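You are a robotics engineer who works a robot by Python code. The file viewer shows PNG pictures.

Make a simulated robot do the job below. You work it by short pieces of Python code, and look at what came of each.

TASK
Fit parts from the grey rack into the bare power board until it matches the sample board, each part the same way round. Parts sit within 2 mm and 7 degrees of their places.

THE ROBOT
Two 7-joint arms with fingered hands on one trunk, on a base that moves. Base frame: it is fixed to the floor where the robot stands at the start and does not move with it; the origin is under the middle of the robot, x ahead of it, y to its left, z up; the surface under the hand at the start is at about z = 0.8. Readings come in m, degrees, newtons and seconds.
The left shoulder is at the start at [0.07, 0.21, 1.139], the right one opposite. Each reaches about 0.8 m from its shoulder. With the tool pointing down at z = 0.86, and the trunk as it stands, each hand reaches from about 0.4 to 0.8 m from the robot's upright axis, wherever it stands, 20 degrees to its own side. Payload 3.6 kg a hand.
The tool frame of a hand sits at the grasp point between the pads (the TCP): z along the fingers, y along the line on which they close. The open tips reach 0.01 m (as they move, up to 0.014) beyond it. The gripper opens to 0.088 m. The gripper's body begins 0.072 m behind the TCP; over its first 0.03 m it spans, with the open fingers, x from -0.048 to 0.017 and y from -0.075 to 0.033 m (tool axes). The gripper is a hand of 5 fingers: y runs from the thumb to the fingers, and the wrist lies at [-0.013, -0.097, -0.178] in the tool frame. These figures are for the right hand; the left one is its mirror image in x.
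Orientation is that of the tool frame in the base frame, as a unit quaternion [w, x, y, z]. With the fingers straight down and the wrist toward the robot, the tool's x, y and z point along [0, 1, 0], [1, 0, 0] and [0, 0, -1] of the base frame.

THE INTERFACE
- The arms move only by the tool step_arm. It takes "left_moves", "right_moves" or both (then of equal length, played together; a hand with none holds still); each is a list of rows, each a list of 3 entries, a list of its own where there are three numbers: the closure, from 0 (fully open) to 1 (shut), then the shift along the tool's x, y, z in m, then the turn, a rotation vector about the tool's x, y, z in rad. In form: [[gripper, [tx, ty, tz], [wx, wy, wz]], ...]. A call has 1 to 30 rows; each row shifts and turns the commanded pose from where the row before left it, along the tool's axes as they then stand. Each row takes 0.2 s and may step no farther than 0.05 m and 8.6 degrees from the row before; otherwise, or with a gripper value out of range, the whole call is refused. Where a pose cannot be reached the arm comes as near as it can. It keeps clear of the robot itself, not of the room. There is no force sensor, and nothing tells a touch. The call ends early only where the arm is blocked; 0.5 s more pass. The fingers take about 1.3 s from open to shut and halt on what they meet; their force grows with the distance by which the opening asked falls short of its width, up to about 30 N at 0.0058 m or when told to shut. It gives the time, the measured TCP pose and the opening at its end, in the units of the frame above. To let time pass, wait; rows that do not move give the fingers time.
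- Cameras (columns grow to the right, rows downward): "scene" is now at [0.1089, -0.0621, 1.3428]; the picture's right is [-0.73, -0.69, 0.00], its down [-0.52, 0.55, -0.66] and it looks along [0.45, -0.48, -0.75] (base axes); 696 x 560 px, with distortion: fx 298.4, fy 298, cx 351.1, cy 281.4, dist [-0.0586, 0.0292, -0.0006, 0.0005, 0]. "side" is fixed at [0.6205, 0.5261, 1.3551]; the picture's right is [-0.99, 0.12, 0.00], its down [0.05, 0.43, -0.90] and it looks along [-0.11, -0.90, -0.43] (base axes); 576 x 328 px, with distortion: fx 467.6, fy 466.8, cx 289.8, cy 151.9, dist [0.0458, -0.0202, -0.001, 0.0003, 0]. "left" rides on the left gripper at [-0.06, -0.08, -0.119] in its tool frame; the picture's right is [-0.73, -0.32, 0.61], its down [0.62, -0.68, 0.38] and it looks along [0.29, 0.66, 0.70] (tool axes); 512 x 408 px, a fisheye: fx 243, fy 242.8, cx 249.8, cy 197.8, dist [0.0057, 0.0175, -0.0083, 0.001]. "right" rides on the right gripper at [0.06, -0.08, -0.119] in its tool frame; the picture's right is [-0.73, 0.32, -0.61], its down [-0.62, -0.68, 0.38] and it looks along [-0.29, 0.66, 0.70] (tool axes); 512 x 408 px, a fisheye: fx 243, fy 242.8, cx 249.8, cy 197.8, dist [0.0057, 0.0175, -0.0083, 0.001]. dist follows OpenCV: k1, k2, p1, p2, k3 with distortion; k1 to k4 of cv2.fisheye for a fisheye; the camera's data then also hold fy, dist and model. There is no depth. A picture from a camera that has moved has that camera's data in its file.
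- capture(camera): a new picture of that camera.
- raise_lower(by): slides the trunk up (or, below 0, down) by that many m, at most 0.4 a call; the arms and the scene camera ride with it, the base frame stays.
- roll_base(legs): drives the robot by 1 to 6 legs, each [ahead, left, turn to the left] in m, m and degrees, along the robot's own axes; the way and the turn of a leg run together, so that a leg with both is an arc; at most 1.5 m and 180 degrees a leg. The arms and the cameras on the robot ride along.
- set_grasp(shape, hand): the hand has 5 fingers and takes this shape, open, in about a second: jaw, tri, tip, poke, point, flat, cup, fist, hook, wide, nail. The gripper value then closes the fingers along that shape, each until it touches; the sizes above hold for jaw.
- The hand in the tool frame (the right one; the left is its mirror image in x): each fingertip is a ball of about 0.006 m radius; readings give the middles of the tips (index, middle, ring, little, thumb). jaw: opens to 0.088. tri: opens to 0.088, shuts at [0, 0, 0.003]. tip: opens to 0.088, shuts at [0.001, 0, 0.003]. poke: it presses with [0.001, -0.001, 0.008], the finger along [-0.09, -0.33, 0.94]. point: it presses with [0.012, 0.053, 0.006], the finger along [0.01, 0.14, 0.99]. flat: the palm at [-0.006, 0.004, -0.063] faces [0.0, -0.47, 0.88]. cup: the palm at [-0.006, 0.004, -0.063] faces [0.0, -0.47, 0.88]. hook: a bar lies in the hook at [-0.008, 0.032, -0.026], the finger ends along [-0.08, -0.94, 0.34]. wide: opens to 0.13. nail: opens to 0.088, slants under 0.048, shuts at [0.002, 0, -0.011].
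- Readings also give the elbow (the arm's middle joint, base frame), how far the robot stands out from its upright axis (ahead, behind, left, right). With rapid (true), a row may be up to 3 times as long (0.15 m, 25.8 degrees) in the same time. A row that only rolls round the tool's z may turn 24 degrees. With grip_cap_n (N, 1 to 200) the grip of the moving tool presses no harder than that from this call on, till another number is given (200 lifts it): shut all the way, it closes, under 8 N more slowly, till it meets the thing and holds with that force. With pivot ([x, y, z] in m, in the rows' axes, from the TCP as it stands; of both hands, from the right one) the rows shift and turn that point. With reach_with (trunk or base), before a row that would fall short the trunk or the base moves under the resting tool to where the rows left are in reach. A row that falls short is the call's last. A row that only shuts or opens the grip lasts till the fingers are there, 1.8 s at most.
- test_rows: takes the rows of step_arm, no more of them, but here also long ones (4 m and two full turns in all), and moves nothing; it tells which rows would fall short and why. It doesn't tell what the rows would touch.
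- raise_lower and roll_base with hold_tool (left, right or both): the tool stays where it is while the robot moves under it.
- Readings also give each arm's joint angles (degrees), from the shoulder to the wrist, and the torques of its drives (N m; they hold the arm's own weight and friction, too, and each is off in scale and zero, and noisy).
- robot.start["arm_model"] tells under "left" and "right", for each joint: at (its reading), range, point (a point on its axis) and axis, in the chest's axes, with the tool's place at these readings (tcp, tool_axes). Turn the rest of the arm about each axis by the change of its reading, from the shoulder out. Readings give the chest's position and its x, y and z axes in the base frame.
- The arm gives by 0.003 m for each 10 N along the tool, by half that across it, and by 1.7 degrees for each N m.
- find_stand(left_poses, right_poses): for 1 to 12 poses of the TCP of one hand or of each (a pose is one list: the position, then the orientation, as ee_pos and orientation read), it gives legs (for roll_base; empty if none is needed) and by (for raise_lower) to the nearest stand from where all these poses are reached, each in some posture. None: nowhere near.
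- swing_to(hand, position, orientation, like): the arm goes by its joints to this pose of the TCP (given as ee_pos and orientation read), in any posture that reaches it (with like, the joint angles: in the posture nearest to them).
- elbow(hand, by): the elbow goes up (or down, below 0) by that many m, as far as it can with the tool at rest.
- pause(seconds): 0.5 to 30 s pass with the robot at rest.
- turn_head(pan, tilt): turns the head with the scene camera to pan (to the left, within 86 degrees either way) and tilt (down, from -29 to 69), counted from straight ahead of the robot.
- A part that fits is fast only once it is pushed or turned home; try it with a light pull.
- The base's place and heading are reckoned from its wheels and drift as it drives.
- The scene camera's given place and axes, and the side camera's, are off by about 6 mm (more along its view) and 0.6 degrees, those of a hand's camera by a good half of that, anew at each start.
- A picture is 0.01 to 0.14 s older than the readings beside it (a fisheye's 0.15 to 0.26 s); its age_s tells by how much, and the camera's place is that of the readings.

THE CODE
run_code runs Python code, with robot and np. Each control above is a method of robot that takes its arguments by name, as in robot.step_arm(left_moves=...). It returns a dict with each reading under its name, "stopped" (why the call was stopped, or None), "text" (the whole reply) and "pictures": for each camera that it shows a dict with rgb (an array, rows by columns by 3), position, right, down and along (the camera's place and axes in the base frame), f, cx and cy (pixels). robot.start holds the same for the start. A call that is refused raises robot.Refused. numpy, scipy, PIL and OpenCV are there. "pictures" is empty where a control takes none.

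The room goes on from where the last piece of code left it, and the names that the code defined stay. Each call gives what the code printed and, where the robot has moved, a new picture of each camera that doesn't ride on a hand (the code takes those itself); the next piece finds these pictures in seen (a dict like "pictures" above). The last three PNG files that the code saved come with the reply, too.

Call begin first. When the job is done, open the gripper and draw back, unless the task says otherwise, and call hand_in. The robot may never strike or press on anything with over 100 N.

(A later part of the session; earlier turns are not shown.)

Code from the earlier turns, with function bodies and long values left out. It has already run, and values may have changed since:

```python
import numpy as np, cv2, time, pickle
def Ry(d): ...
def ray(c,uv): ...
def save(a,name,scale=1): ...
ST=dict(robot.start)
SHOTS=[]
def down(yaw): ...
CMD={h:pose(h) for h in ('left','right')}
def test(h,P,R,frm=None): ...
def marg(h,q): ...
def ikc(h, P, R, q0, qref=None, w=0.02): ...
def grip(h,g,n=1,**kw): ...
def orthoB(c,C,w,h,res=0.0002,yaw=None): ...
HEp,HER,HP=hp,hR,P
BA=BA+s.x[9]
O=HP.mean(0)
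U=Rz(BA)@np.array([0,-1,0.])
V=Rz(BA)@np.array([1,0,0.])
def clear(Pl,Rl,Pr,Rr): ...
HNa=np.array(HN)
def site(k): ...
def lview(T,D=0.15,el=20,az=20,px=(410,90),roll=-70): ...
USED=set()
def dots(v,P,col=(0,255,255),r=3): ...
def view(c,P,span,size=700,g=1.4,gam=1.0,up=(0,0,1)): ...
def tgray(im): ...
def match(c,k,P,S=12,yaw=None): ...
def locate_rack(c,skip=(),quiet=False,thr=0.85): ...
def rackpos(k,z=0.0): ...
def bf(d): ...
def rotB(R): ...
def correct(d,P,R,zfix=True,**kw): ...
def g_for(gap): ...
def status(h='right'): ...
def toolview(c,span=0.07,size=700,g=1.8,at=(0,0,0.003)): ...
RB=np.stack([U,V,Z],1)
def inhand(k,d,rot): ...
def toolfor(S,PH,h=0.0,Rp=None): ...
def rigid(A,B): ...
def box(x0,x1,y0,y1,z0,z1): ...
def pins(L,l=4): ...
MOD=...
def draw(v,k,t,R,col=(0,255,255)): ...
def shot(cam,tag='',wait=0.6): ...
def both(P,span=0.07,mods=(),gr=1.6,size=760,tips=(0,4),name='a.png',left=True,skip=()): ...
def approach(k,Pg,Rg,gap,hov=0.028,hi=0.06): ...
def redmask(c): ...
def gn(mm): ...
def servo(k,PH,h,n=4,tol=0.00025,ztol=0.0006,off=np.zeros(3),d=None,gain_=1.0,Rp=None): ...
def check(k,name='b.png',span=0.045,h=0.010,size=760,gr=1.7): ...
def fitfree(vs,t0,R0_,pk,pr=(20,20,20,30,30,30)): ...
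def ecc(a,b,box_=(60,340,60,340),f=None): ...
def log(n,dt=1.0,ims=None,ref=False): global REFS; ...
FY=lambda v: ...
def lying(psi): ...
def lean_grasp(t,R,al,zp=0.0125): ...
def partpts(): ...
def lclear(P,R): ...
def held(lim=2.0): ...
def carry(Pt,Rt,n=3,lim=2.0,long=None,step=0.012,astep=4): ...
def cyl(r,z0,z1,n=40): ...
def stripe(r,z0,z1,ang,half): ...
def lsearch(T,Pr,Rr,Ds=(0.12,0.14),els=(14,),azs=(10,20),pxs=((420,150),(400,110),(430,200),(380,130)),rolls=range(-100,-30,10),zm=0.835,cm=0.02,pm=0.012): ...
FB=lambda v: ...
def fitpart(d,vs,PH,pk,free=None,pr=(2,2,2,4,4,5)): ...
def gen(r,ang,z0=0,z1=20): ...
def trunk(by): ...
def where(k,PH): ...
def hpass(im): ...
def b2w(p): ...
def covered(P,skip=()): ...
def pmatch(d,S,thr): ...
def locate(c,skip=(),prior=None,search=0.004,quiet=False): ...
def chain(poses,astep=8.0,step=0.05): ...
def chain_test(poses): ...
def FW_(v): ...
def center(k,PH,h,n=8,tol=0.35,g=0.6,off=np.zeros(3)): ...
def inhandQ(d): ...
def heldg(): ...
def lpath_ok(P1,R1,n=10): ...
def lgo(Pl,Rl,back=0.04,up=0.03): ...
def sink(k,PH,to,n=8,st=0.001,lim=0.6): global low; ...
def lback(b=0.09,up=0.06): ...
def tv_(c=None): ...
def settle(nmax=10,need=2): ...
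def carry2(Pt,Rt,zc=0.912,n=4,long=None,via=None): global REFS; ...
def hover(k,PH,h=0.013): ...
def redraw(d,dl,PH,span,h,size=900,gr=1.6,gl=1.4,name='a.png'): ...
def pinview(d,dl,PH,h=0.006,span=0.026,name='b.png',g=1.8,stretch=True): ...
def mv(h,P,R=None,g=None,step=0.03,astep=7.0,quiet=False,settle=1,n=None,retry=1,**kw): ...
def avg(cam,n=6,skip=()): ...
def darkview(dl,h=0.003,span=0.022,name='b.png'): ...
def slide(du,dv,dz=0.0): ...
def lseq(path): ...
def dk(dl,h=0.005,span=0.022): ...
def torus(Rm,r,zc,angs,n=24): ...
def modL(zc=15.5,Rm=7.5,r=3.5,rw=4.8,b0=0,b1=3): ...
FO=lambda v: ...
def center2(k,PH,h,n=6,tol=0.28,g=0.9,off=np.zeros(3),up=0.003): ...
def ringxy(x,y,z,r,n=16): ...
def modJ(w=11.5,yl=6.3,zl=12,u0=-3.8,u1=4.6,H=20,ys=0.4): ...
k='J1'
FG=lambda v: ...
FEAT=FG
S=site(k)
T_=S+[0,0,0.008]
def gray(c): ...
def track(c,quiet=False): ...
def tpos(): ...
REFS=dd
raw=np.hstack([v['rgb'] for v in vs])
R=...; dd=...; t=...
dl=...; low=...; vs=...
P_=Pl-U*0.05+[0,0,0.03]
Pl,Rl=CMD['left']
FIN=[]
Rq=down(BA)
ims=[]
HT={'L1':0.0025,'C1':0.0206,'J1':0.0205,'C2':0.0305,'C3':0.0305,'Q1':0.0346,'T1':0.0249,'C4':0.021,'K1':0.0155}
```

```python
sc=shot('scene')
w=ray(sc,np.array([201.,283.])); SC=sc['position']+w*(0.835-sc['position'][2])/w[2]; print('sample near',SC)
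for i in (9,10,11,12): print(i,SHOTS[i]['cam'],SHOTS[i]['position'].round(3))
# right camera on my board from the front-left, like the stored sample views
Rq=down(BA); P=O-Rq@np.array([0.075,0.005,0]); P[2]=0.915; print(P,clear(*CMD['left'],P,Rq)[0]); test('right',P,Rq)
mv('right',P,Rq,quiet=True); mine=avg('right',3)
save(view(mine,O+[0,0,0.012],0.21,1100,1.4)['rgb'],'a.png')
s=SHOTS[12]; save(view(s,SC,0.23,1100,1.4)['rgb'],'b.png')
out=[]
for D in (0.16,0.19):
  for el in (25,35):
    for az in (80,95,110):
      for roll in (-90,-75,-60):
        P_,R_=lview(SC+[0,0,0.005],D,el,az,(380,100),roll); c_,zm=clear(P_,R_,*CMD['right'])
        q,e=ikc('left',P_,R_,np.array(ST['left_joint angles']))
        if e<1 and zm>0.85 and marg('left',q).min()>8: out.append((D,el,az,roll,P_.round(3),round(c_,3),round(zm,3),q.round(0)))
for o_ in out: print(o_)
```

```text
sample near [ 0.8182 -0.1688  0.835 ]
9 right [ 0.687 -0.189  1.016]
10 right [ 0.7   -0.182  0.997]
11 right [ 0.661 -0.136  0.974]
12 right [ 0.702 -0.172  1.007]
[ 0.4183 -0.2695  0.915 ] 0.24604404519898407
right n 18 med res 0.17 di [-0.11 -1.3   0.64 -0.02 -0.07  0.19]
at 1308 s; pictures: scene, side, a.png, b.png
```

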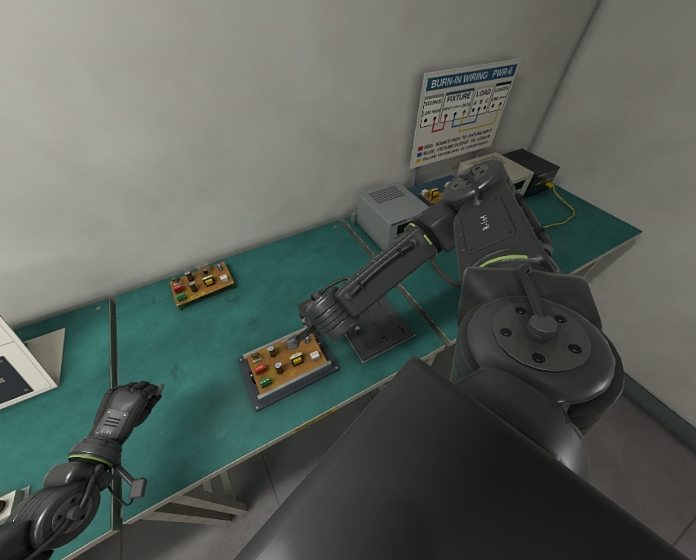

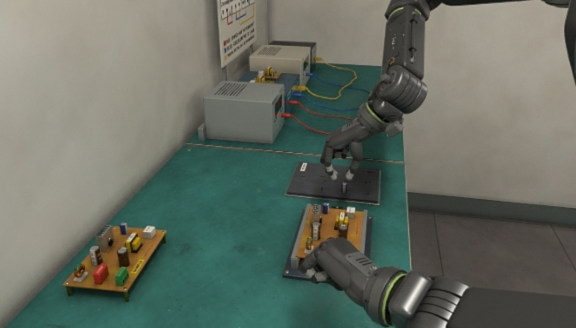

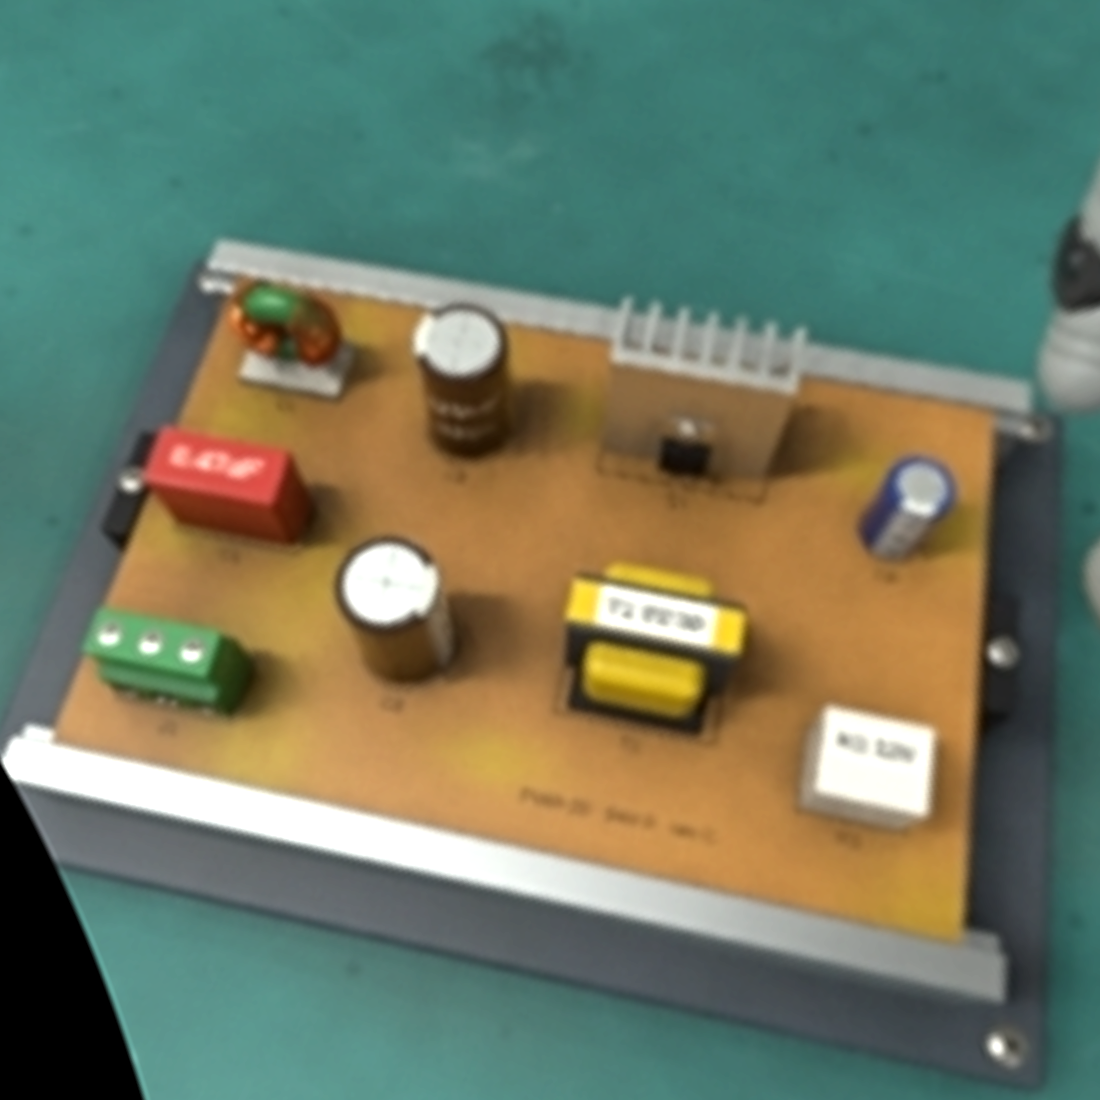

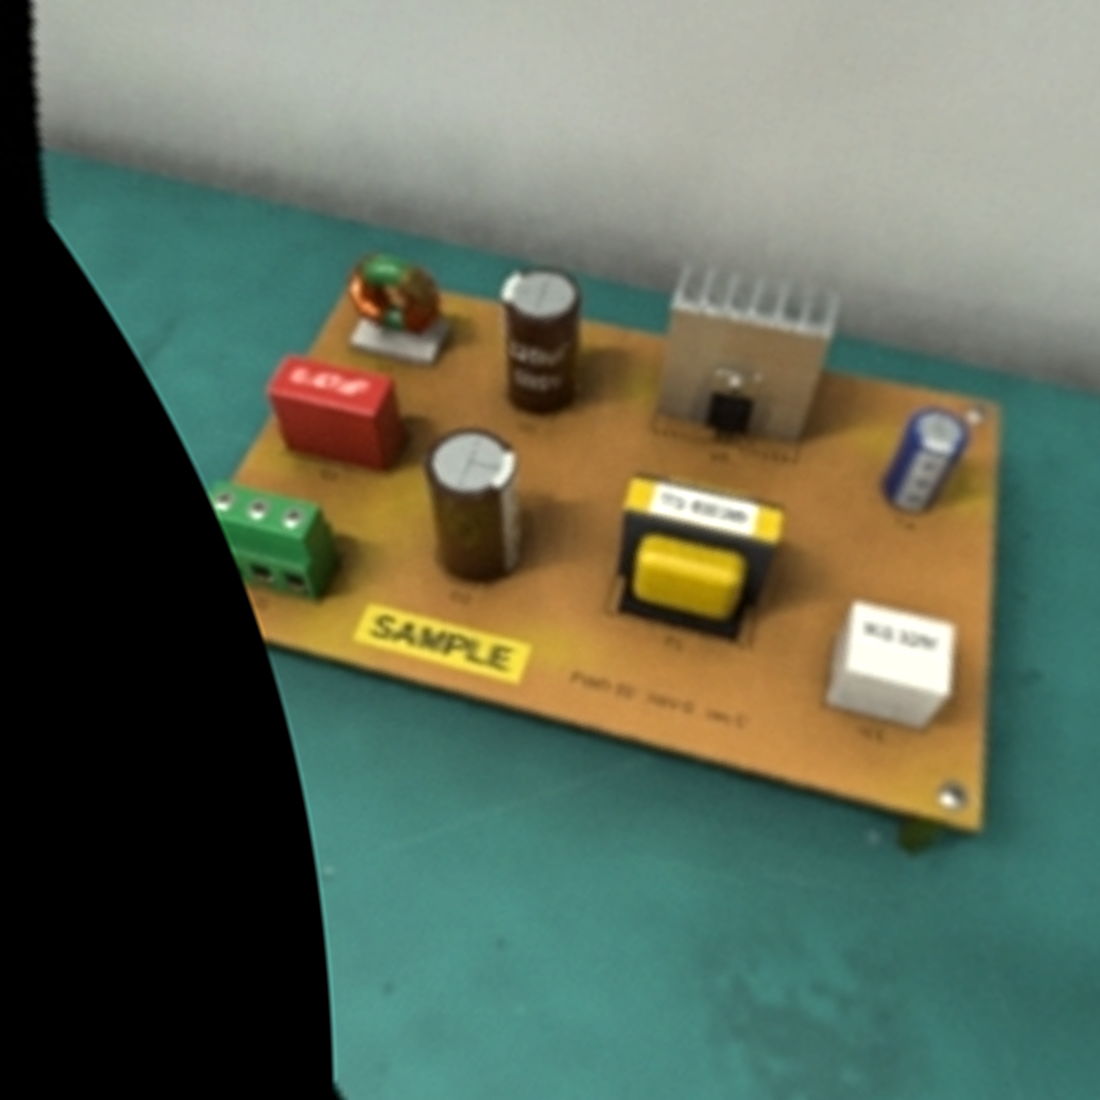

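```python
print(CMD)
r=mv('right',CMD['right'][0]+np.array([0,0,0.10]),CMD['right'][1])
r=grip('right',0,2)
try:
    status()
except Exception as e:
    print(e)
```

```text
{'left': (array([0.5384, 0.0438, 0.9349]), array([[ 0.7544,  0.2349,  0.6129],
       [ 0.5625, -0.7126, -0.4192],
       [ 0.3383,  0.6611, -0.6698]])), 'right': (array([ 0.4183, -0.2695,  0.915 ]), array([[ 0.3108,  0.9505,  0.    ],
       [ 0.9505, -0.3108,  0.    ],
       [ 0.    ,  0.    , -1.    ]]))}
right cmd [ 0.4183 -0.2695  1.015 ] read-cmd mm [-0.5  0.7  1.4] deg [-0.37 -0.27 -0.12] gap 0.0142 q [  94   72 -118  138   34  -74   97]
gap 0.0805 tips [[7.9, 48.8, 1.8], [-7.6, 49.3, 4.4], [-0.1, -50.6, 1.5]]
at 1315 s; pictures: scene, side
```

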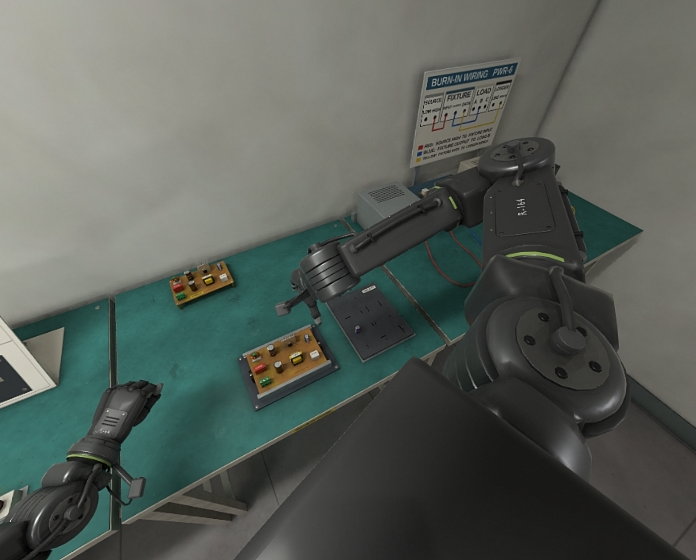

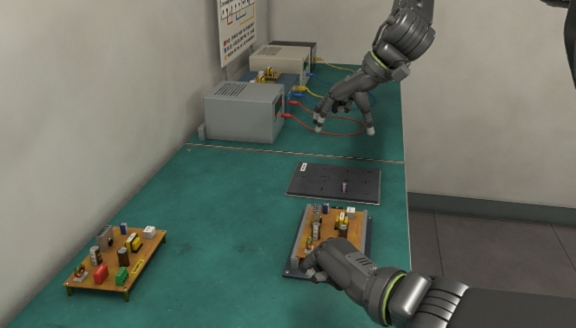

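```python
try:
    r=mv('left',CMD['left'][0]+np.array([0,0.02,0.06]),CMD['left'][1])
except Exception as e:
    print('left',e)
from PIL import Image
p=robot.capture(camera='right')['pictures']['right']
Image.fromarray(p['rgb']).resize((1024,816),Image.LANCZOS).save('final_right.png')
p=robot.capture(camera='scene')['pictures']['scene']
Image.fromarray(p['rgb']).crop((150,240,430,420)).resize((1120,720),Image.LANCZOS).save('final_scene.png')
```

```text
left cmd [0.5384 0.0638 0.9949] read-cmd mm [-1.2 -0.  -0.1] deg [ 0.17  0.02 -0.22] gap 0.0805 q [ 62  50 -99 103 -87 -19 133]
at 1318 s; pictures: scene, side, final_right.png, final_scene.png
```

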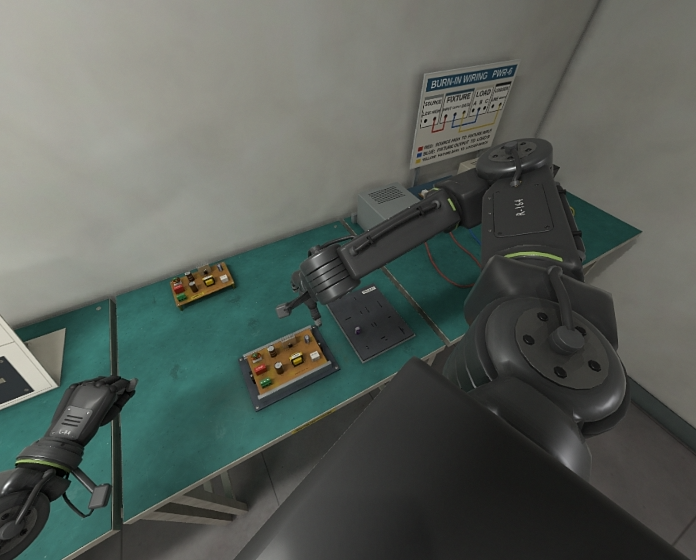

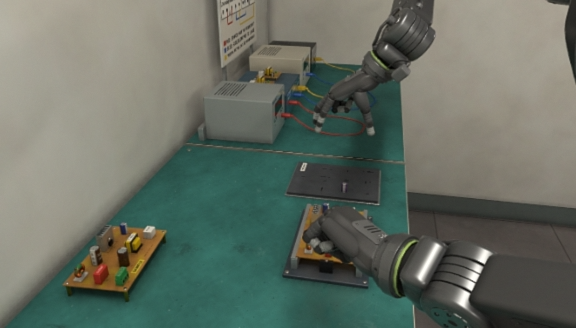

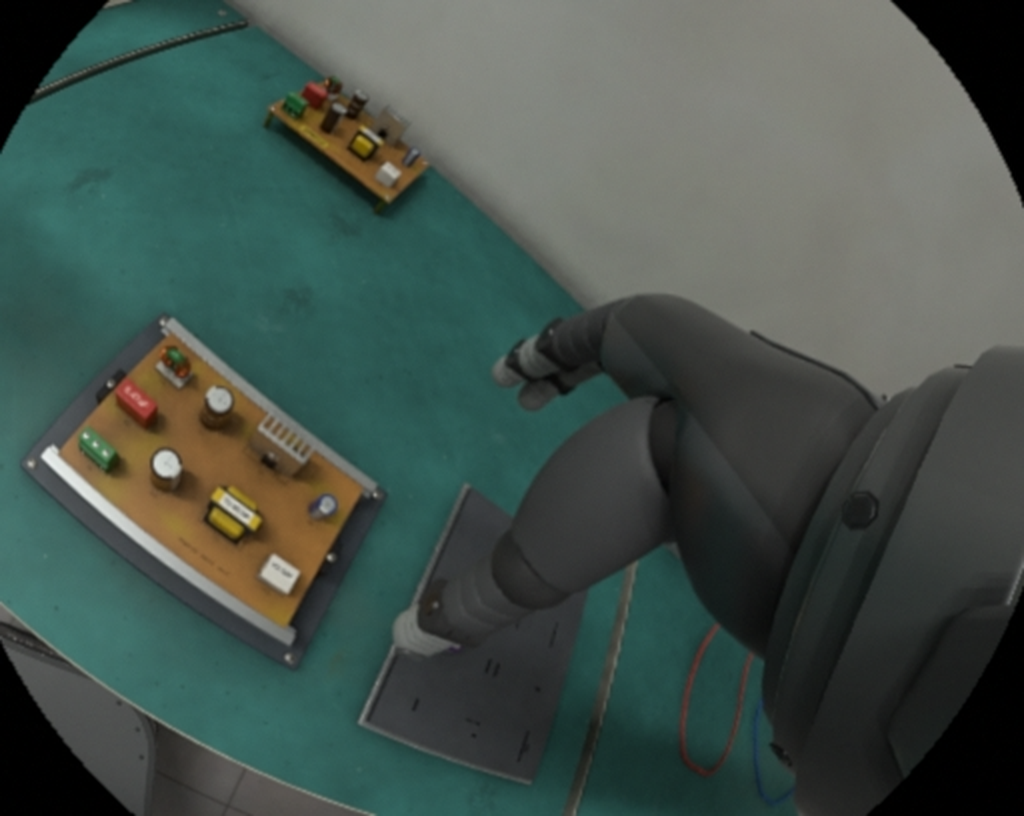

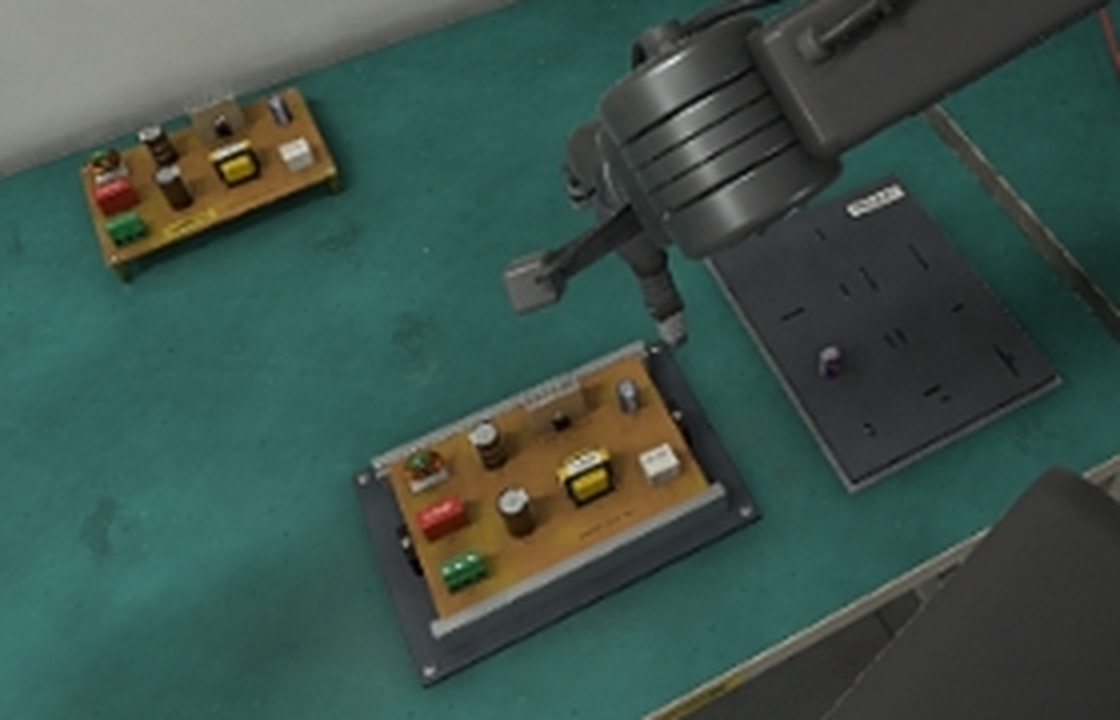

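Request:
hand_in()

```text
Handed in.
```

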